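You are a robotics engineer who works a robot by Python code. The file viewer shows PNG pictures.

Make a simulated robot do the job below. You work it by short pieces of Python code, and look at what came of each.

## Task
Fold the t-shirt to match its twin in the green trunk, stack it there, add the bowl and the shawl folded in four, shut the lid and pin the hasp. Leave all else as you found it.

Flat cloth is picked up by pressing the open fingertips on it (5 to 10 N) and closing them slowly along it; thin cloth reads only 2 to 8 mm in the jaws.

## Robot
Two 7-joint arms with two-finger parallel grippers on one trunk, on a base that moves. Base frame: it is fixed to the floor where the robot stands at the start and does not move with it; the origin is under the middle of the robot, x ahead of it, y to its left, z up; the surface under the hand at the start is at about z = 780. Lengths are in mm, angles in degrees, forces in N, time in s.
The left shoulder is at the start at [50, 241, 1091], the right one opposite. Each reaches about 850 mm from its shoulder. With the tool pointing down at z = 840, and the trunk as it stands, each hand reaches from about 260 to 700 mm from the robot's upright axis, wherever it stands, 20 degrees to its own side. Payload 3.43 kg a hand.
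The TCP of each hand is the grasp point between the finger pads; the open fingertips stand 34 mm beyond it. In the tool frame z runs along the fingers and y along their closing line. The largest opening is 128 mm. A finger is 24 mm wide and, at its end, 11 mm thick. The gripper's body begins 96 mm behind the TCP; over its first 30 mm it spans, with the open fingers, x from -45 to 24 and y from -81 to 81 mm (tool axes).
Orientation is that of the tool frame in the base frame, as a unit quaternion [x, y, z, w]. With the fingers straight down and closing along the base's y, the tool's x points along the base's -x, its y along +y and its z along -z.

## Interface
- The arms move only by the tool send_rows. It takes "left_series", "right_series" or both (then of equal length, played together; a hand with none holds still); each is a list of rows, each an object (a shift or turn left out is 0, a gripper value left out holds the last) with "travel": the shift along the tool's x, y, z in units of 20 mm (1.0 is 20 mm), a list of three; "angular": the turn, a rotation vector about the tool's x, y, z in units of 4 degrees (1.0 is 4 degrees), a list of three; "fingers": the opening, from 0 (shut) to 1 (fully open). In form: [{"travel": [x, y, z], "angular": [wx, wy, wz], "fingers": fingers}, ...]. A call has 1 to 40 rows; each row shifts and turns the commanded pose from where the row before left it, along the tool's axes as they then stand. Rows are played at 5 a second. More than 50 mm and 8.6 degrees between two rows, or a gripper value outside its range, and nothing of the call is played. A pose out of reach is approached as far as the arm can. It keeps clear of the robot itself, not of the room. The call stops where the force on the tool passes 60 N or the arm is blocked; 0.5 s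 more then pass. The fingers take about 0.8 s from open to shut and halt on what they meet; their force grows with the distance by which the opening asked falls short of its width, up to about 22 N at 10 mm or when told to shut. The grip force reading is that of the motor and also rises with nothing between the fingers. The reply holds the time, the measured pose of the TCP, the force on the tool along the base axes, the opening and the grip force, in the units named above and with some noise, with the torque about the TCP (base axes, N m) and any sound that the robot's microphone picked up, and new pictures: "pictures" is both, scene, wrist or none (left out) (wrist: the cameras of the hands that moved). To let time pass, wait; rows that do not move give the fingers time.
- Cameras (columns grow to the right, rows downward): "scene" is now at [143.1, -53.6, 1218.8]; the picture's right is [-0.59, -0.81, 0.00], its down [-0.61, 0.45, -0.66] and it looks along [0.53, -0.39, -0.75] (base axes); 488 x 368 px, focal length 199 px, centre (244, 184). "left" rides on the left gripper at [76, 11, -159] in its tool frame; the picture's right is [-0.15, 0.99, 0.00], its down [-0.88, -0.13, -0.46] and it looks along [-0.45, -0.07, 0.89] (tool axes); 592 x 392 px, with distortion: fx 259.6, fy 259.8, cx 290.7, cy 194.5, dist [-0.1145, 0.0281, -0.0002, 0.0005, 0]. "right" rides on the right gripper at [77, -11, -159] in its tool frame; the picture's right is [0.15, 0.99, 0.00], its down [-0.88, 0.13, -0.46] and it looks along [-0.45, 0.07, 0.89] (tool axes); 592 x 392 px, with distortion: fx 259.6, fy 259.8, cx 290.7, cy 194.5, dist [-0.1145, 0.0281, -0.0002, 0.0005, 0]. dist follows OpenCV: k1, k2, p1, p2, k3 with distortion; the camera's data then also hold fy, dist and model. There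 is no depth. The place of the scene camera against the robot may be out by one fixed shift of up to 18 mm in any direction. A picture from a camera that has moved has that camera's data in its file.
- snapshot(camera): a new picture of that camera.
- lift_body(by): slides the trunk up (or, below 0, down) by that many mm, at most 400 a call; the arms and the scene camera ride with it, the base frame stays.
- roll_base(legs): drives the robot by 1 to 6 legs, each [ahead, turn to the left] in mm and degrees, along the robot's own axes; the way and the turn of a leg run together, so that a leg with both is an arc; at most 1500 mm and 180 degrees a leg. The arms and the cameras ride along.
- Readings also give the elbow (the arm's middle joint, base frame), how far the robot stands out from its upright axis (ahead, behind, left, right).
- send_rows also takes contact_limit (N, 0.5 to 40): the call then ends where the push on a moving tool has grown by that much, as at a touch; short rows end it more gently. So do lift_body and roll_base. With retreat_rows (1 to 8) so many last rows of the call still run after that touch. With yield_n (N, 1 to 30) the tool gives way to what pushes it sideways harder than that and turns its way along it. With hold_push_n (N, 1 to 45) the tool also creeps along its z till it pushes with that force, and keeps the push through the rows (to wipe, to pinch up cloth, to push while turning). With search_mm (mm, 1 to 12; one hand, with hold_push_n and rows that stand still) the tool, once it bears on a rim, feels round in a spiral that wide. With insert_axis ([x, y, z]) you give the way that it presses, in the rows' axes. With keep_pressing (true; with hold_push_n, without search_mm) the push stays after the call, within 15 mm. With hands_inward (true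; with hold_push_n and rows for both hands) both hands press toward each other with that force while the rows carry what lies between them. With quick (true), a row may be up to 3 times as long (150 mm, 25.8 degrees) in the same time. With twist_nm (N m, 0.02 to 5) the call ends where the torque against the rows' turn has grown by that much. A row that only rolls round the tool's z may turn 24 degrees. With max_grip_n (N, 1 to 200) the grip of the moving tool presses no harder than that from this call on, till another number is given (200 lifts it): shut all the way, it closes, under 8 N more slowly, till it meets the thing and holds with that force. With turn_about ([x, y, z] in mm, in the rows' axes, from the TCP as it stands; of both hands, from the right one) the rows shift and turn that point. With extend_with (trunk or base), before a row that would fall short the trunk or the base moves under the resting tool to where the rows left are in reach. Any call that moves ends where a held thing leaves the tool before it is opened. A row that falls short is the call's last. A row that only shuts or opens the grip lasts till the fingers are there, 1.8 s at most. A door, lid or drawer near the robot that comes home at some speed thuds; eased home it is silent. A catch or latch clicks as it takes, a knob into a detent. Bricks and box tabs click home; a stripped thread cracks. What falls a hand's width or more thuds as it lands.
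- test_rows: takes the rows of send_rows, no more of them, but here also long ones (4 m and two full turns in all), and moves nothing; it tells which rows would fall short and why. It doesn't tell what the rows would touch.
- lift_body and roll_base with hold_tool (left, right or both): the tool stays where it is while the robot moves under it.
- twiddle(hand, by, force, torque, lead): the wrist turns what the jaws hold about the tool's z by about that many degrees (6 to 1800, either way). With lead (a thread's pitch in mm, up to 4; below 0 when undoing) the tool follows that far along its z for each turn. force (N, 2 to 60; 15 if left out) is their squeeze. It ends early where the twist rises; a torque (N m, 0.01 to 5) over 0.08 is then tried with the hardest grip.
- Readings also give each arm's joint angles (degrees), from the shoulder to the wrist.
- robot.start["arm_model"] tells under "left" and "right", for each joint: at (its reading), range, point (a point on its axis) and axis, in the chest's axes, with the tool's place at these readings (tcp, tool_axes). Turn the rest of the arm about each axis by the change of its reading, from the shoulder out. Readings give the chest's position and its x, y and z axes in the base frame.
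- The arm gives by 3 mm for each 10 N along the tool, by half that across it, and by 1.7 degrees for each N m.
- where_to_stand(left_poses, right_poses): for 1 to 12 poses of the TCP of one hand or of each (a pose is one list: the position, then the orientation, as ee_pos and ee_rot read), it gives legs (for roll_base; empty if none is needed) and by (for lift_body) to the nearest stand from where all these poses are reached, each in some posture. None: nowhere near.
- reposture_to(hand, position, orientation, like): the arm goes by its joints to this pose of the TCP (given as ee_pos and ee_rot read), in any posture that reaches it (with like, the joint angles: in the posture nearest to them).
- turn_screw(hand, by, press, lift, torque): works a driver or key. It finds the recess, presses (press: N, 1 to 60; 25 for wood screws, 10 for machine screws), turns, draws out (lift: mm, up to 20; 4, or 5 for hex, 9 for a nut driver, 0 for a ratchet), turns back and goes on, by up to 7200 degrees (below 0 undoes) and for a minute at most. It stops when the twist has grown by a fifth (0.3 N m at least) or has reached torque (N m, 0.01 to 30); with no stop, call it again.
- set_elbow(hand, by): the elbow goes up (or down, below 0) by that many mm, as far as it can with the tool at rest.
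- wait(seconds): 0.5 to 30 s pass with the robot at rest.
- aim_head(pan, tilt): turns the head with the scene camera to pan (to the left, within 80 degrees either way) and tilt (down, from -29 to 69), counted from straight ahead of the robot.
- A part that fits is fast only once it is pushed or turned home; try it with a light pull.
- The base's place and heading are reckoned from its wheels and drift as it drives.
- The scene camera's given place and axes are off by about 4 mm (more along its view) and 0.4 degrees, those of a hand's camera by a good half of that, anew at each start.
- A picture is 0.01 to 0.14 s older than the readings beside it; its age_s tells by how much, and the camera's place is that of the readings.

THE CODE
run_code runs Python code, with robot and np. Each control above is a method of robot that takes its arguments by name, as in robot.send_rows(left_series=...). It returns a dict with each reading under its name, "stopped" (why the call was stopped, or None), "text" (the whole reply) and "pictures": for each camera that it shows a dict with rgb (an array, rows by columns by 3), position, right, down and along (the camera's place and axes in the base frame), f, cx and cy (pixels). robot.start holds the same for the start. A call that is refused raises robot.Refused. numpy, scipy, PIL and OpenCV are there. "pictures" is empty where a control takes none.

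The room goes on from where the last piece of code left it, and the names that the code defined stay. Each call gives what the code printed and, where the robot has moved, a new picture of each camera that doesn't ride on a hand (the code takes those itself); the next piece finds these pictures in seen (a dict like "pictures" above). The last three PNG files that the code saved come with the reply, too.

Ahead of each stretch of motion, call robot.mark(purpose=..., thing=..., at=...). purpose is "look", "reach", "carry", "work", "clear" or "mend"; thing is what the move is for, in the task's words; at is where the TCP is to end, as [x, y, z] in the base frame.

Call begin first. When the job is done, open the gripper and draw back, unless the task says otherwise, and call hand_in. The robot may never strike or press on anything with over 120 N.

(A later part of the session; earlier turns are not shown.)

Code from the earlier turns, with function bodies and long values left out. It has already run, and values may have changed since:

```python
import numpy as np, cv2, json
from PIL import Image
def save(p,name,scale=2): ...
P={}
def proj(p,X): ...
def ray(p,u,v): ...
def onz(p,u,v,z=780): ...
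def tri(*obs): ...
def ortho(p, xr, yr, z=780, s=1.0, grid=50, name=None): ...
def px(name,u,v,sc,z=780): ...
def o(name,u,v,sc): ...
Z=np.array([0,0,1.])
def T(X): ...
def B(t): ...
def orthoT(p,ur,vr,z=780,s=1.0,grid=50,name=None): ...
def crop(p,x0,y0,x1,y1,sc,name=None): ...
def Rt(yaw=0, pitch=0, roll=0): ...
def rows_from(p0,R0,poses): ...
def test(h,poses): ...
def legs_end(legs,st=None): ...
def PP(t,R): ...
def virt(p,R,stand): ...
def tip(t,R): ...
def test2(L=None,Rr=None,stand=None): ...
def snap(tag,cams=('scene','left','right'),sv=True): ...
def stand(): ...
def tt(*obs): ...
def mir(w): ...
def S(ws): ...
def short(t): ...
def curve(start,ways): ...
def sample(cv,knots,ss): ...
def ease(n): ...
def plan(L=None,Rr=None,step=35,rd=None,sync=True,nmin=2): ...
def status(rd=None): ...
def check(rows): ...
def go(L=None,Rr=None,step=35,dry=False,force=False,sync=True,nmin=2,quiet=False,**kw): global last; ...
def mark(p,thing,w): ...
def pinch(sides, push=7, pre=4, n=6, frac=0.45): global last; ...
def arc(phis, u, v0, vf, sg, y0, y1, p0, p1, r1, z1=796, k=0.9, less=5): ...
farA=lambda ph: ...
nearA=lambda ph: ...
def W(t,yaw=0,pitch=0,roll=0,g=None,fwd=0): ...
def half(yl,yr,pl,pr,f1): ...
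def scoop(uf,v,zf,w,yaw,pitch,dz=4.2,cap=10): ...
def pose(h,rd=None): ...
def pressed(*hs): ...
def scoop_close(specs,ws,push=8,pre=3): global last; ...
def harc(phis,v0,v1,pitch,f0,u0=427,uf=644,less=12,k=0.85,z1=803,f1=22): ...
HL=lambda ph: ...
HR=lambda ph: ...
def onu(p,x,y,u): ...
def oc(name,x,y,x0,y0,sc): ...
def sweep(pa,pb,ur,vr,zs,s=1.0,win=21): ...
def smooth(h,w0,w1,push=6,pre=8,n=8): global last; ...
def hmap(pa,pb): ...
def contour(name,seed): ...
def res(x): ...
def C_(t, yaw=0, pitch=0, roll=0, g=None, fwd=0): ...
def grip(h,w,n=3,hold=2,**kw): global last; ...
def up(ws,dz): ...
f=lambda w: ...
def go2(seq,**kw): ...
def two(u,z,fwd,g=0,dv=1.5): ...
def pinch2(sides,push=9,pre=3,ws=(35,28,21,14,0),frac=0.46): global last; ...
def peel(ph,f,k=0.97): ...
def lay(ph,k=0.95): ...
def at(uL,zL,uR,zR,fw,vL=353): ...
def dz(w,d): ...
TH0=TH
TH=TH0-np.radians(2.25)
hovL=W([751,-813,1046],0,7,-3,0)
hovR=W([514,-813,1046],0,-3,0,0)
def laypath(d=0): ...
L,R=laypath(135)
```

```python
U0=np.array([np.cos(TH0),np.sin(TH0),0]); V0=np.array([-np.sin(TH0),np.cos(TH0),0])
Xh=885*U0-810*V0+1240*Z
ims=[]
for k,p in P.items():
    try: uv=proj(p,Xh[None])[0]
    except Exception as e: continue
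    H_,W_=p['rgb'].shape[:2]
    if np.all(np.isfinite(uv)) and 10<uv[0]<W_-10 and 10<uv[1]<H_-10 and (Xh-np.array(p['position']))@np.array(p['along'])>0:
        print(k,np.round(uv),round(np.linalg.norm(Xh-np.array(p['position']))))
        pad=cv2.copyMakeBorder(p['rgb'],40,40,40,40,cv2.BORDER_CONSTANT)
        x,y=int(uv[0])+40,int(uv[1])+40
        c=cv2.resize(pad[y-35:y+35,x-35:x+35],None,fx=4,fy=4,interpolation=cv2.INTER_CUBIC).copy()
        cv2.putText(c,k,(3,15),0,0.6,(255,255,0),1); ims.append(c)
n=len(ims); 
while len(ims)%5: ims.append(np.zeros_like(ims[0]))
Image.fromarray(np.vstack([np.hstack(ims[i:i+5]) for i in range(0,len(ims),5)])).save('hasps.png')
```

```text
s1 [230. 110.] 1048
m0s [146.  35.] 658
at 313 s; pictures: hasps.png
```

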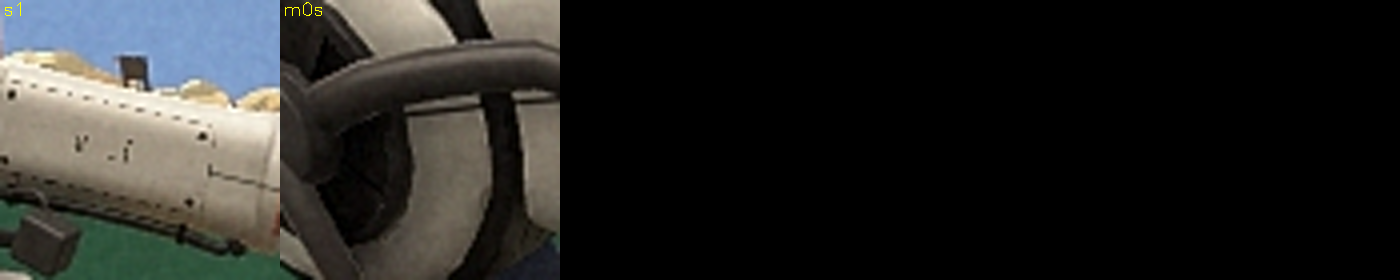

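```python
hovL=W([751,-813,1046],0,9,-3,0)
mark('carry','shawl',hovL)
go([W([705,-845,1054],-18,7,-3,0),hovL],[W([480,-772,1054],-18,-3,-1,0),hovR],step=20)
snap('m1',('scene','left','right'),True)
```

```text
t 315.6 stopped: None | trunk 1229.5 {}
  left tip [ 750.9 -813.  1046.7] zax [ 15.4  -5.2 -98.7] F [ 0.9 -0.2 -0.8] w 5.9 gf 2.7 q [105.2, 31.6, -100.3, 71.7, 95.0, -87.1, 76.7]
  right tip [ 514.  -813.5 1046.9] zax [ -5.   -0.3 -99.9] F [0.7 2.5 2.2] w 3.7 gf 7.6 q [104.8, -4.1, -92.1, 75.0, -73.2, 93.1, -138.4]
  > left joints allow a turn about the tool's z of: [240.0, -90.0]
  > right joints allow a turn about the tool's z of: [280.0, -30.0]
  > stops so far: 1
at 316 s; pictures: scene, m1s.png, m1l.png, m1r.png
```

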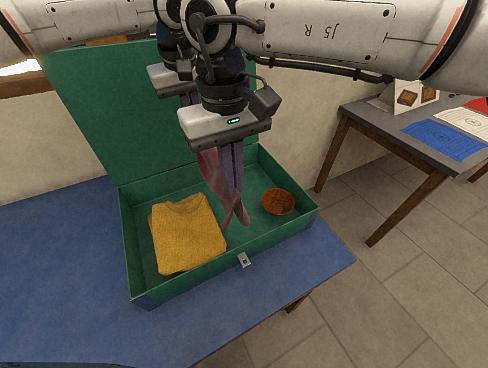

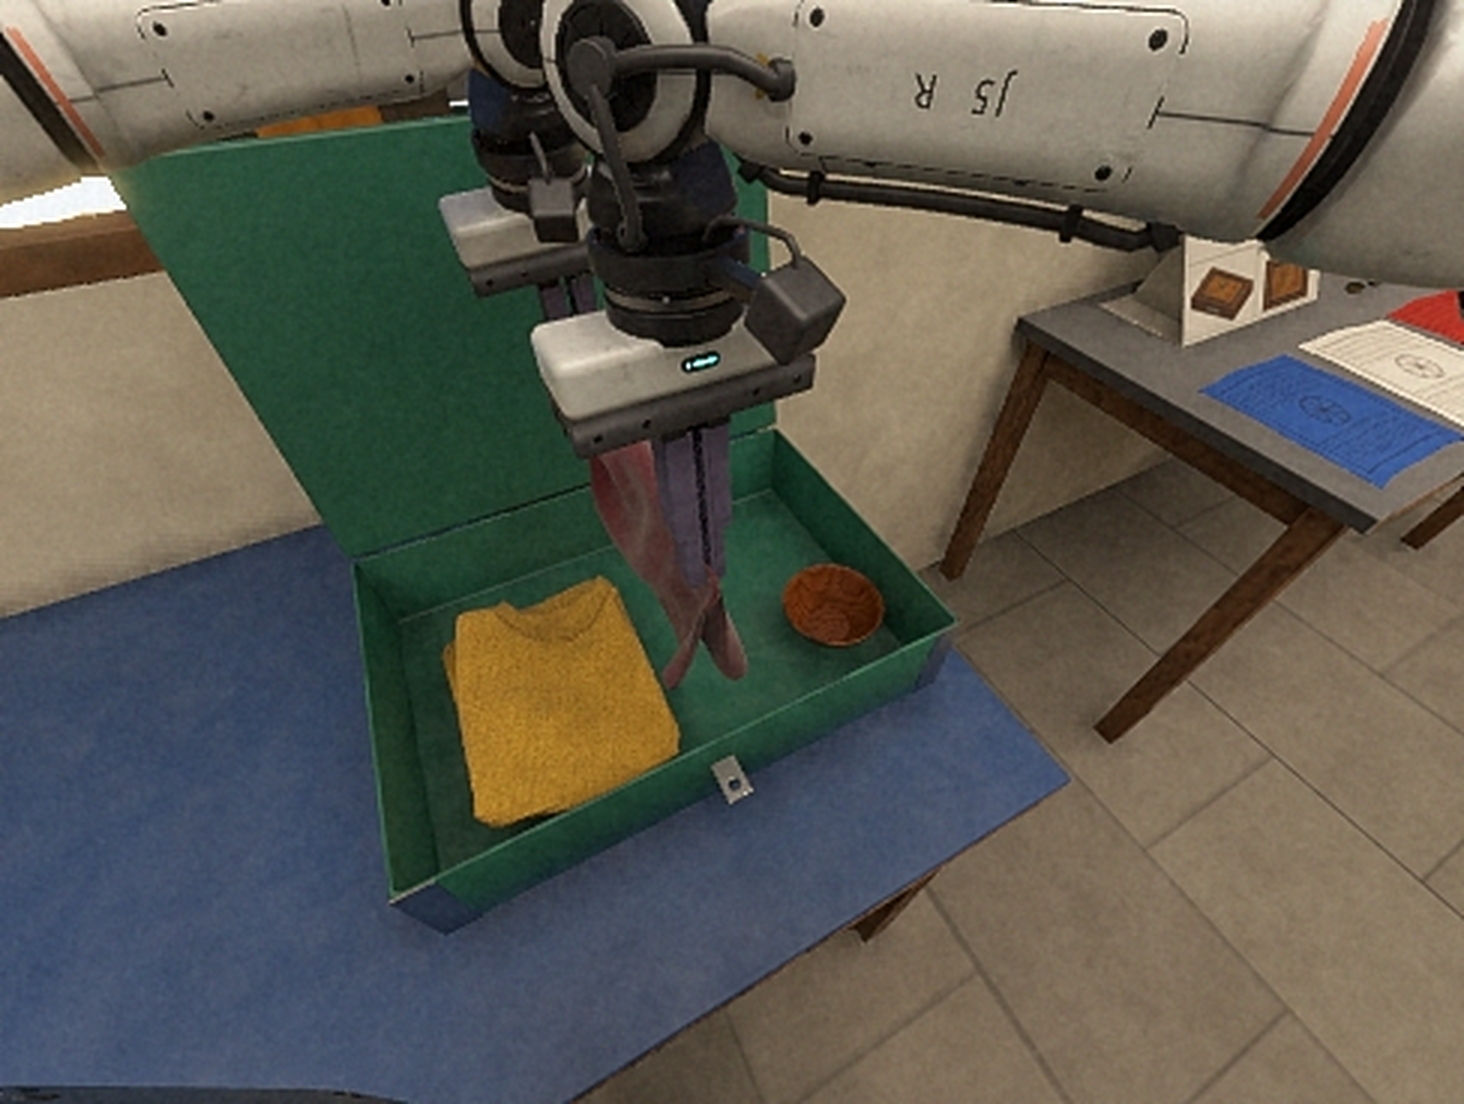

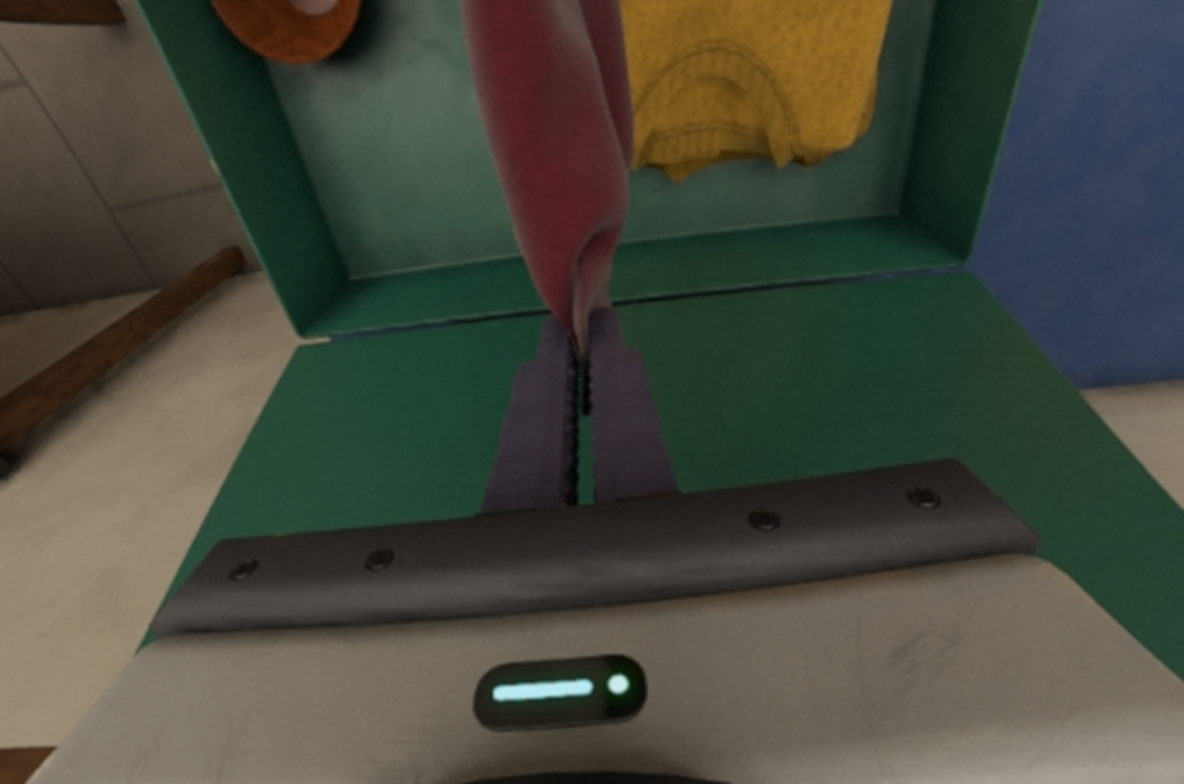

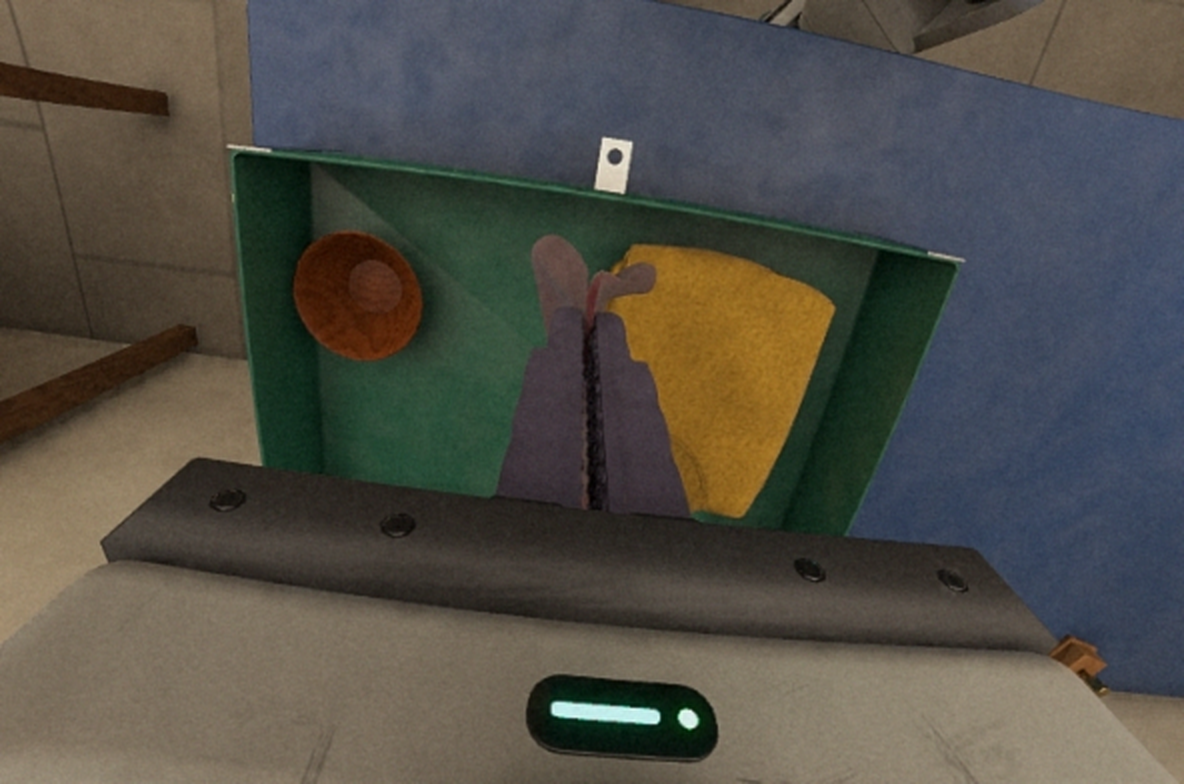

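```python
print('near-right',tt(o('m1s',737,676,3),o('m1r',552,246,2)))
print('near-left',tt(o('m1s',668,684,3),o('m1r',650,276,2)))
mark('carry','shawl',W([751,-813,916],0,9,-3,0))
last=robot.lift_body(by=-130); status()
snap('m2',('scene','left','right'),True)
```

```text
near-right (array([ 498.1, -833.1,  920.5]), array([0.2, 0.2]))
near-left (array([ 502.3, -774.8,  948. ]), array([0.1, 0.1]))
t 318.6 stopped: None | trunk 1100.3 {}
  left tip [ 750.9 -813.1  917.4] zax [ 15.6  -5.2 -98.6] F [ 0.1 -1.2 -1.3] w 5.9 gf 2.2 q [105.5, 31.6, -100.8, 71.8, 95.3, -86.8, 76.7]
  right tip [ 513.8 -812.9  917.9] zax [ -5.   -0.3 -99.9] F [2.  0.3 2. ] w 3.7 gf 7.9 q [105.2, -4.2, -92.6, 75.0, -72.7, 92.7, -138.4]
  > stops so far: 1
at 320 s; pictures: scene, m2s.png, m2l.png, m2r.png
```

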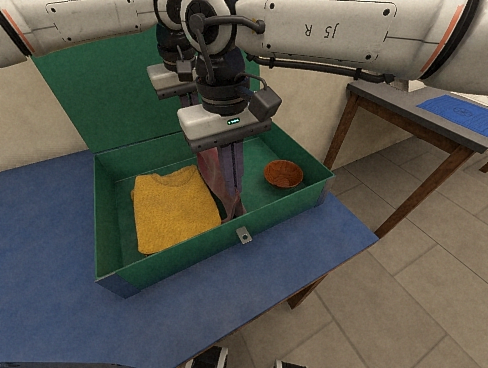

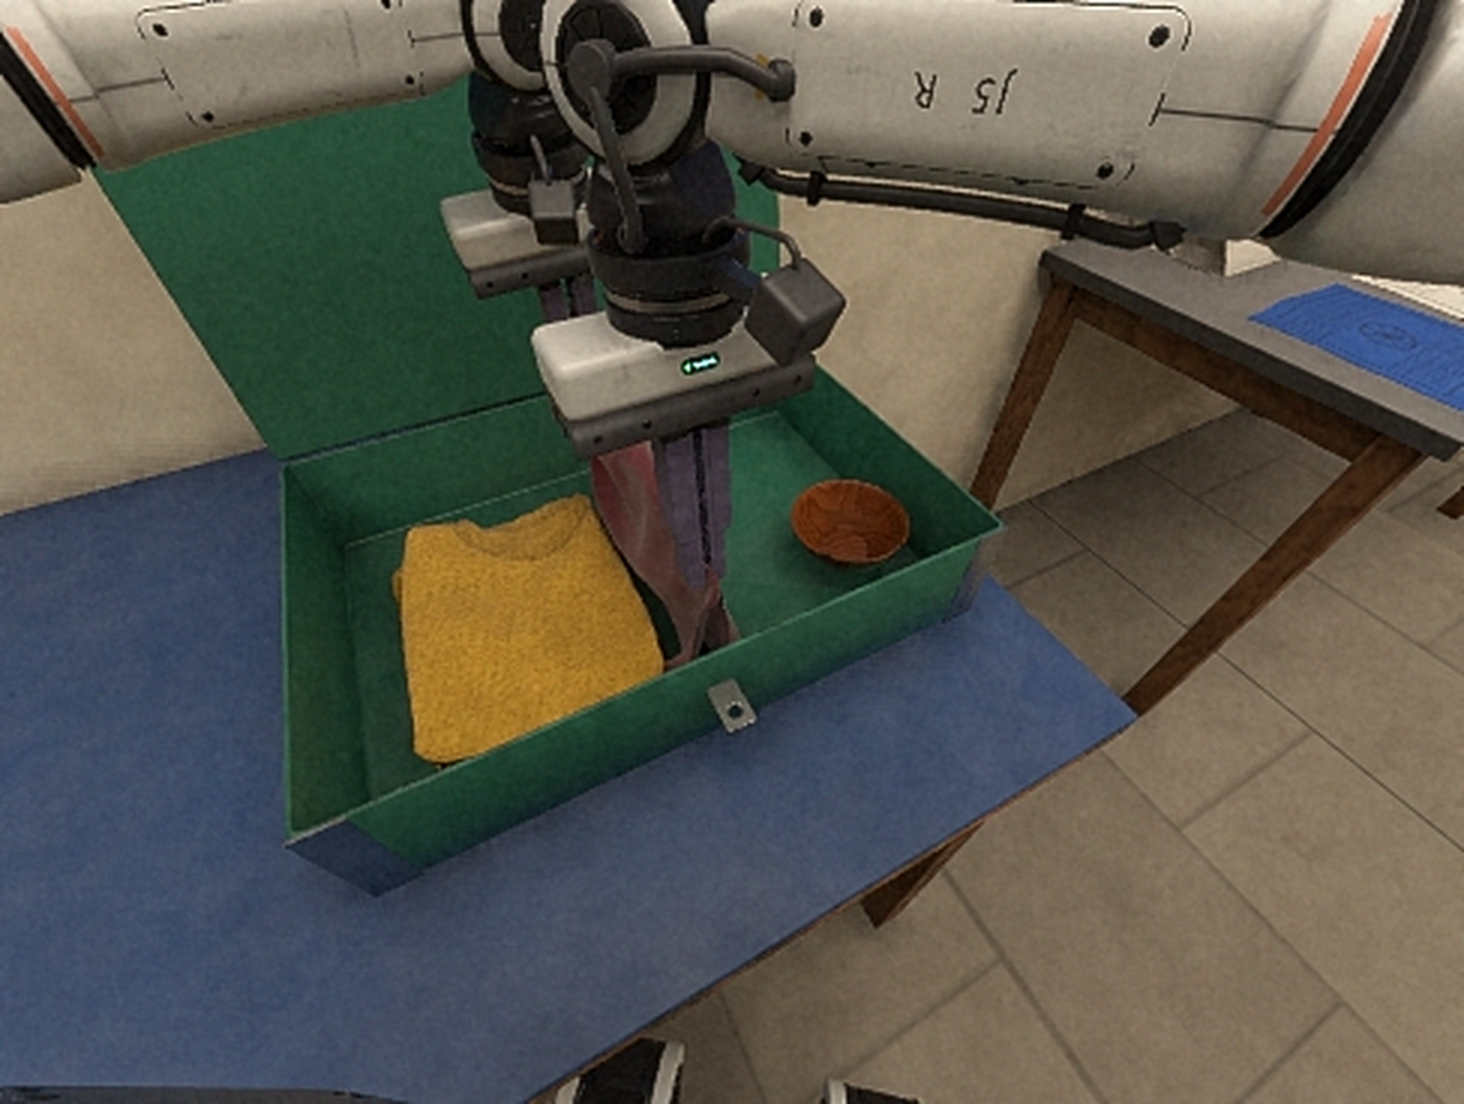

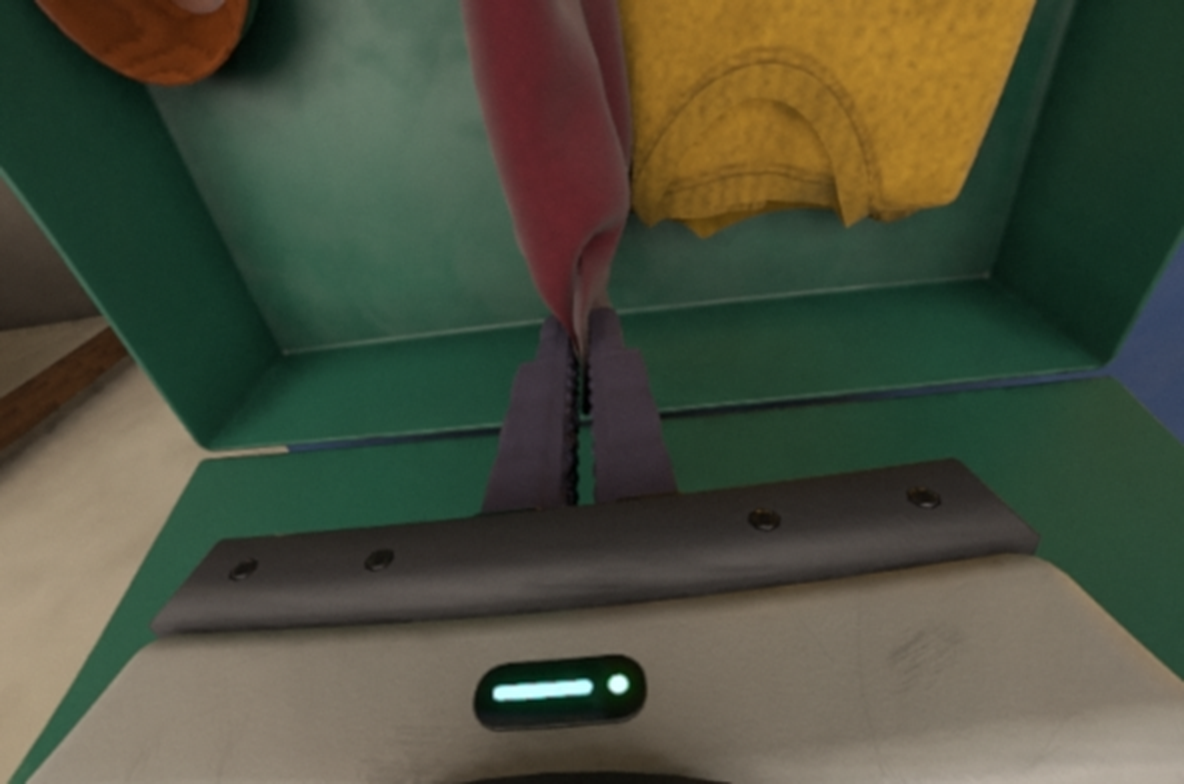

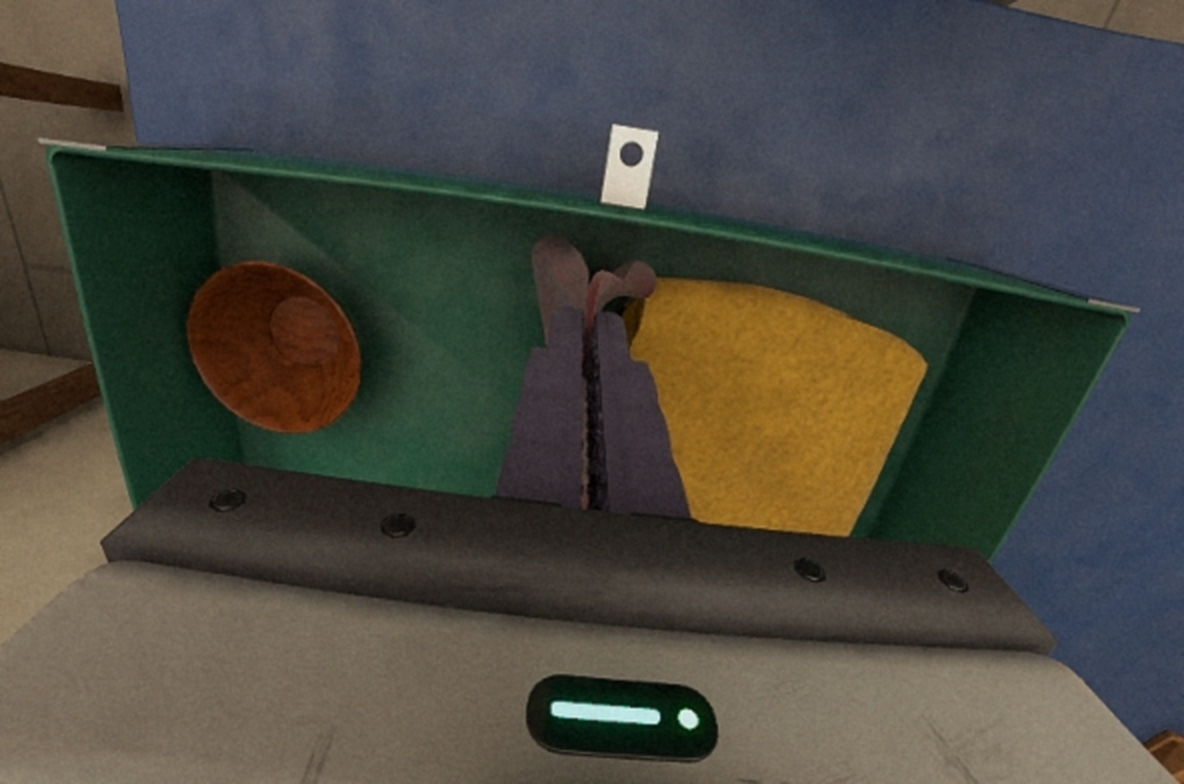

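```python
L=[W([751,-806,912],0,9,0,0),W([751,-812,900],0,9,1,0),W([751,-836,882],0,9,2,0),W([751,-860,860],0,10,3,0)]
R=[W([514,-800,917],0,-3,16,0),W([514,-806,908],0,-3,21,0),W([514,-835,892],0,-2,20,0),W([514,-860,870],0,-2,18,0)]
mark('carry','shawl',W([751,-913,797]))
go(L,R,step=12)
snap('m3',('scene','left','right'),True)
```

```text
t 323.4 stopped: None | trunk 1100.3 {}
  left tip [ 751.3 -860.1  859.4] zax [ 17.7   4.8 -98.3] F [-0.2 -1.3 -0.7] w 5.9 gf 2.5 q [98.4, 17.3, -102.7, 55.5, 91.7, -86.3, 75.0]
  right tip [ 514.1 -860.2  868.8] zax [ -4.  31. -95.] F [2.7 0.7 0.3] w 3.7 gf 8.2 q [92.5, 10.5, -88.9, 75.7, -70.9, 85.7, -152.7]
  > left joints allow a turn about the tool's z of: [240.0, -90.0]
  > right joints allow a turn about the tool's z of: [360.0, -20.0]
  > stops so far: 1
at 324 s; pictures: scene, m3s.png, m3l.png, m3r.png
```

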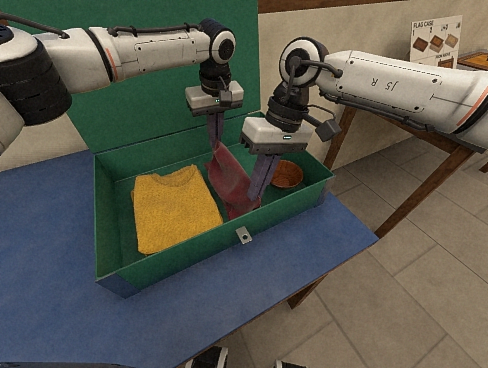

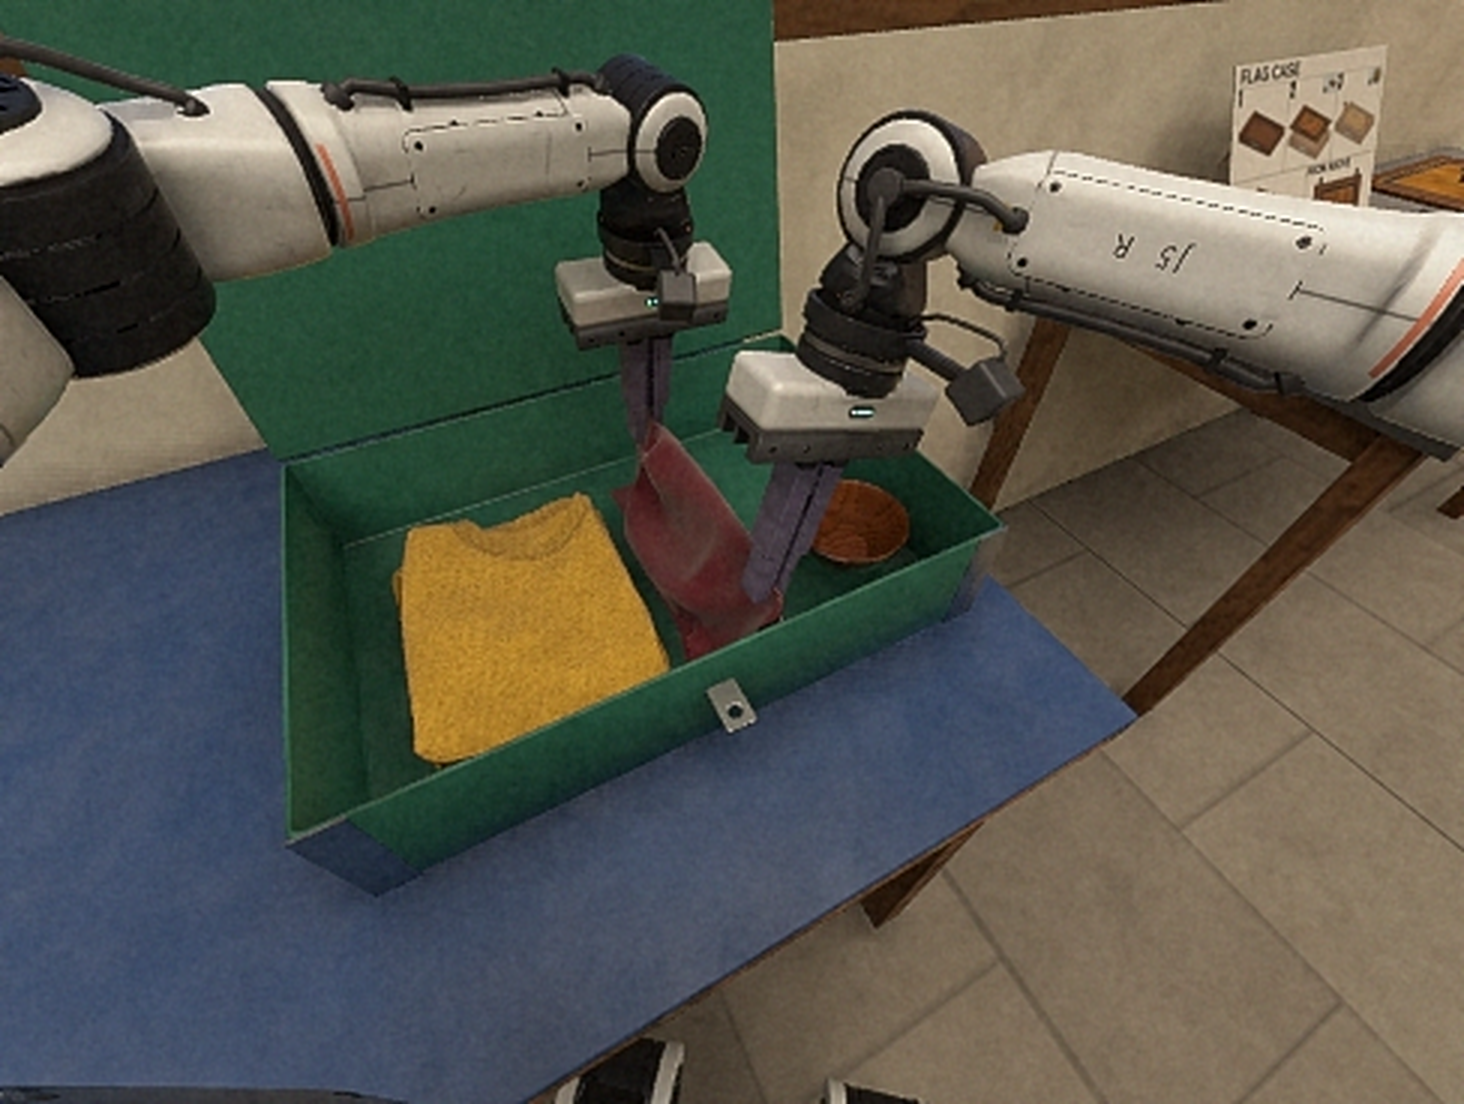

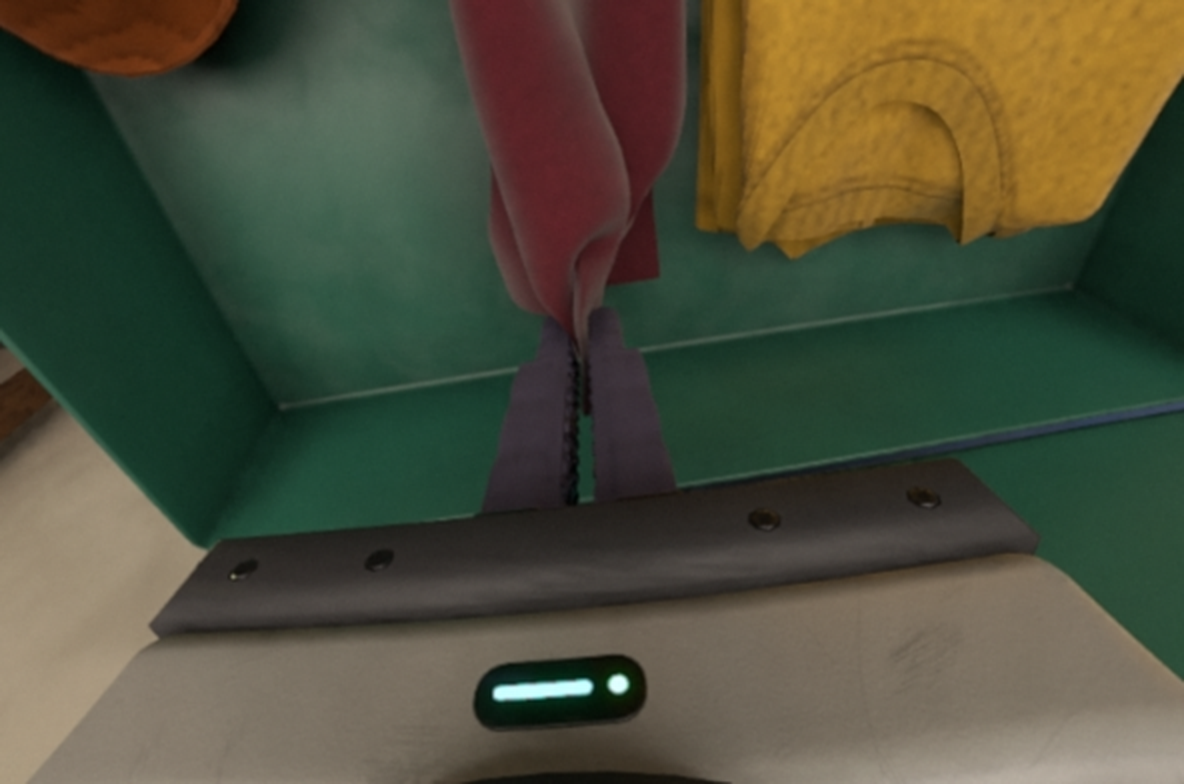

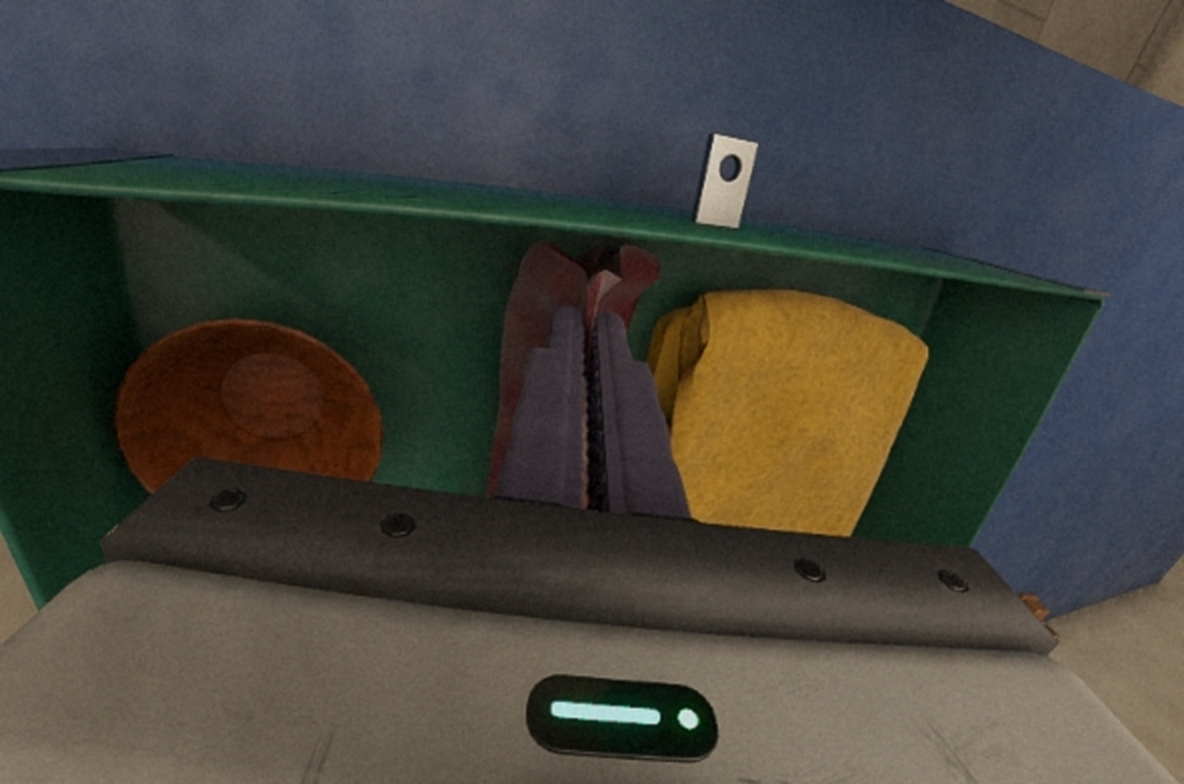

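```python
L=[W([751,-890,830],0,11,4,0),W([751,-916,799],0,13,5,0)]
R=[W([514,-893,835],0,-1,16,0),W([514,-920,800],0,0,13,0)]
go(L,R,step=12)
snap('m4',('scene','left','right'),True)
```

```text
t 326.1 stopped: None | trunk 1100.3 {}
  left tip [ 750.3 -916.   801.2] zax [ 22.1   8.9 -97.1] F [-2.6 -0.3  3.1] w 5.9 gf 2.8 q [89.6, -1.6, -103.6, 27.2, 88.0, -83.1, 66.7]
  right tip [ 514.2 -919.5  800.7] zax [  0.2  22.6 -97.4] F [1.7 0.9 5.1] w 3.3 gf 22.0 q [87.7, 15.1, -93.4, 76.3, -79.1, 80.3, -158.0]
  > left joints allow a turn about the tool's z of: [240.0, -100.0]
  > right joints allow a turn about the tool's z of: [350.0, -10.0]
  > stops so far: 1
at 326 s; pictures: scene, m4s.png, m4l.png, m4r.png
```

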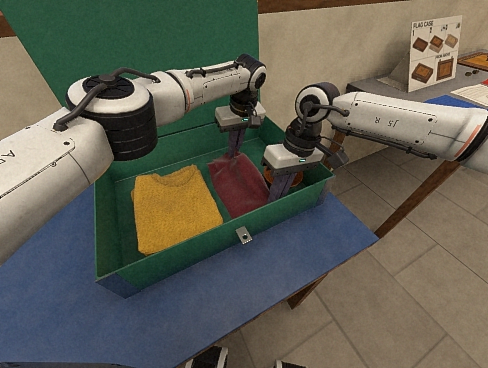

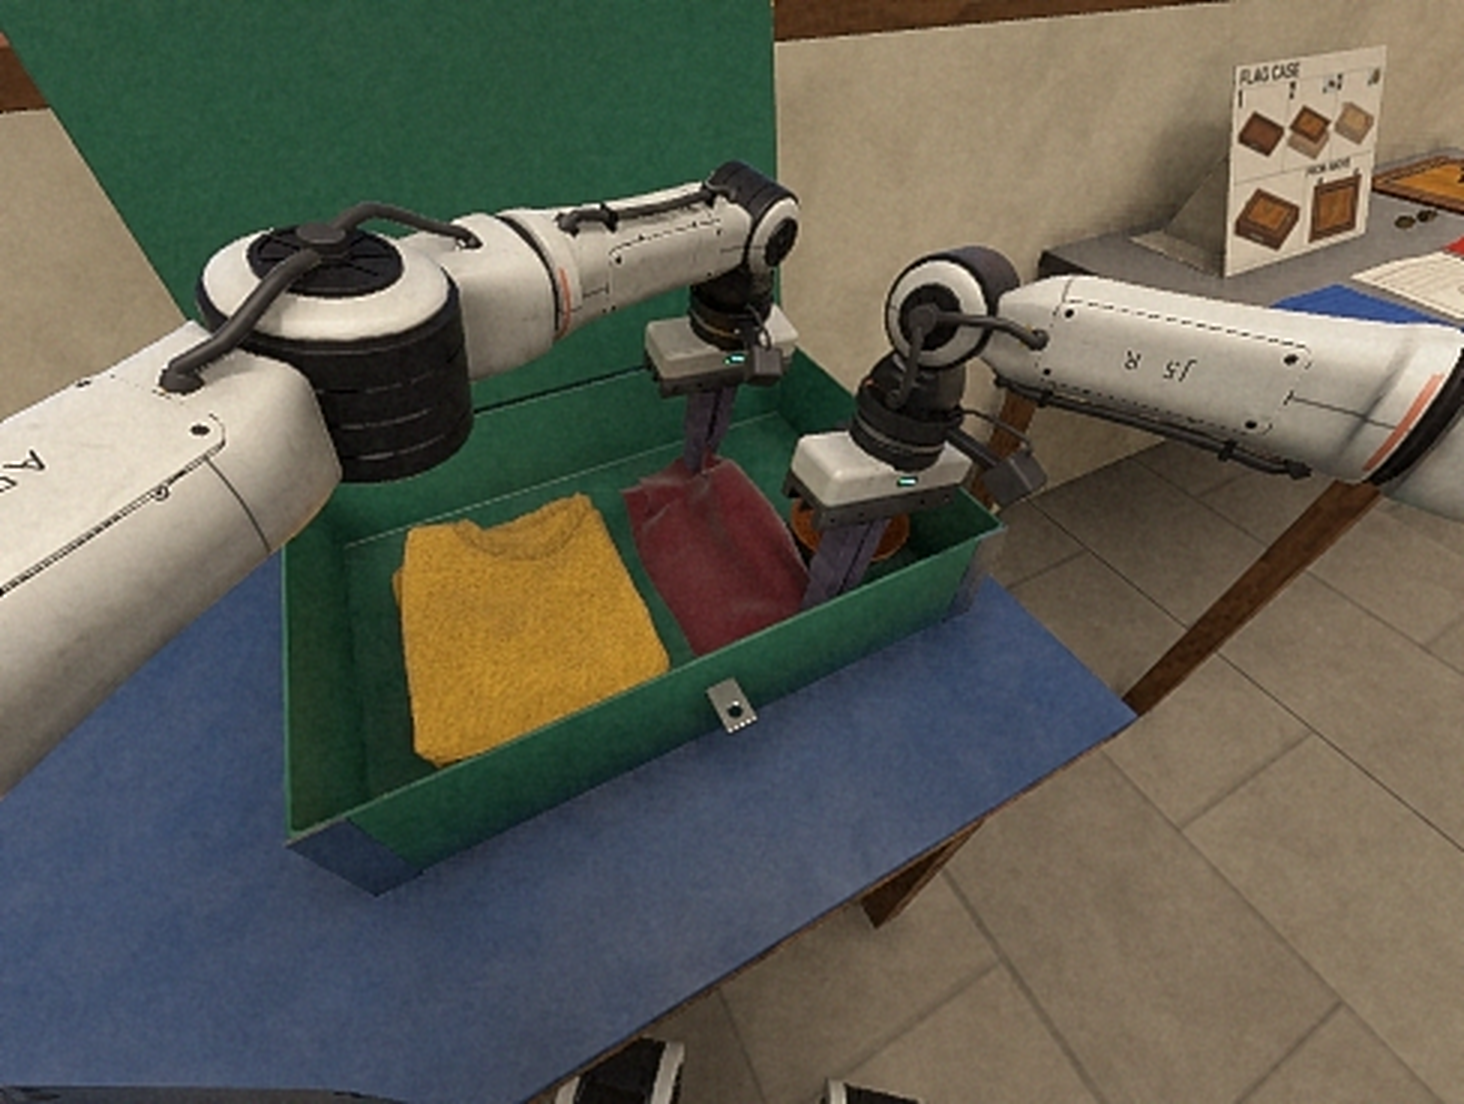

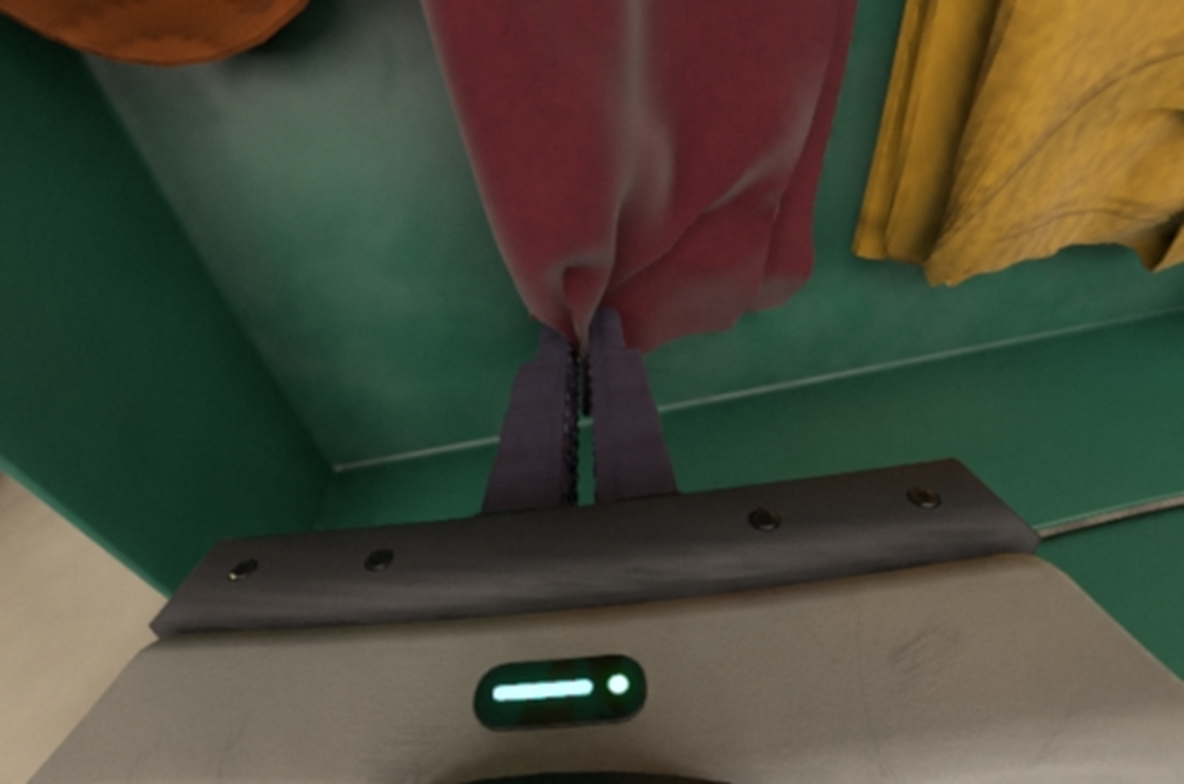

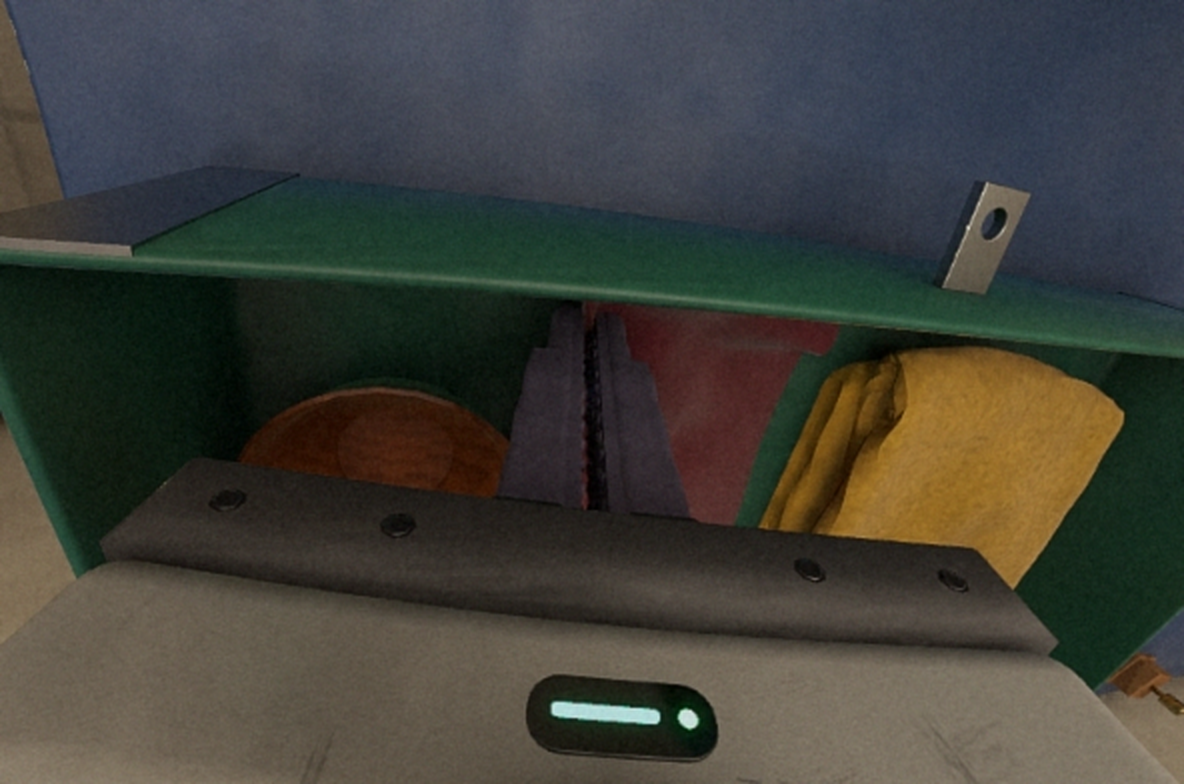

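```python
L=[W([751,-917,806],0,13,4,16),W([750,-926,817],0,13,2,24),W([748,-936,832],0,13,0,26),W([742,-925,890],0,12,-3,34),W([735,-895,950],0,10,-5,40)]
R=[W([514,-920,806],0,0,13,14),W([514,-923,818],0,0,12,18),W([514,-926,835],0,0,11,20),W([514,-920,890],0,0,8,30),W([514,-905,950],0,0,4,40)]
mark('clear','shawl',L[-1])
go(L,R,step=18)
snap('m5',('scene','left','right'),True)
```

```text
t 329.0 stopped: None | trunk 1100.2 {}
  left tip [ 735.6 -895.1  947.6] zax [ 17.9  -8.5 -98. ] F [ 0.3 -1.1 -2.5] w 38.9 gf 0.1 q [106.1, 16.9, -99.2, 56.0, 96.4, -87.7, 76.3]
  right tip [ 514.5 -905.   949.7] zax [  0.1   7.  -99.8] F [2.5 0.2 1. ] w 38.5 gf 0.1 q [104.8, 9.4, -89.1, 75.9, -73.2, 94.6, -149.6]
  > left joints allow a turn about the tool's z of: [240.0, -100.0]
  > right joints allow a turn about the tool's z of: [350.0, -20.0]
  > stops so far: 1
at 329 s; pictures: scene, m5s.png, m5l.png, m5r.png
```

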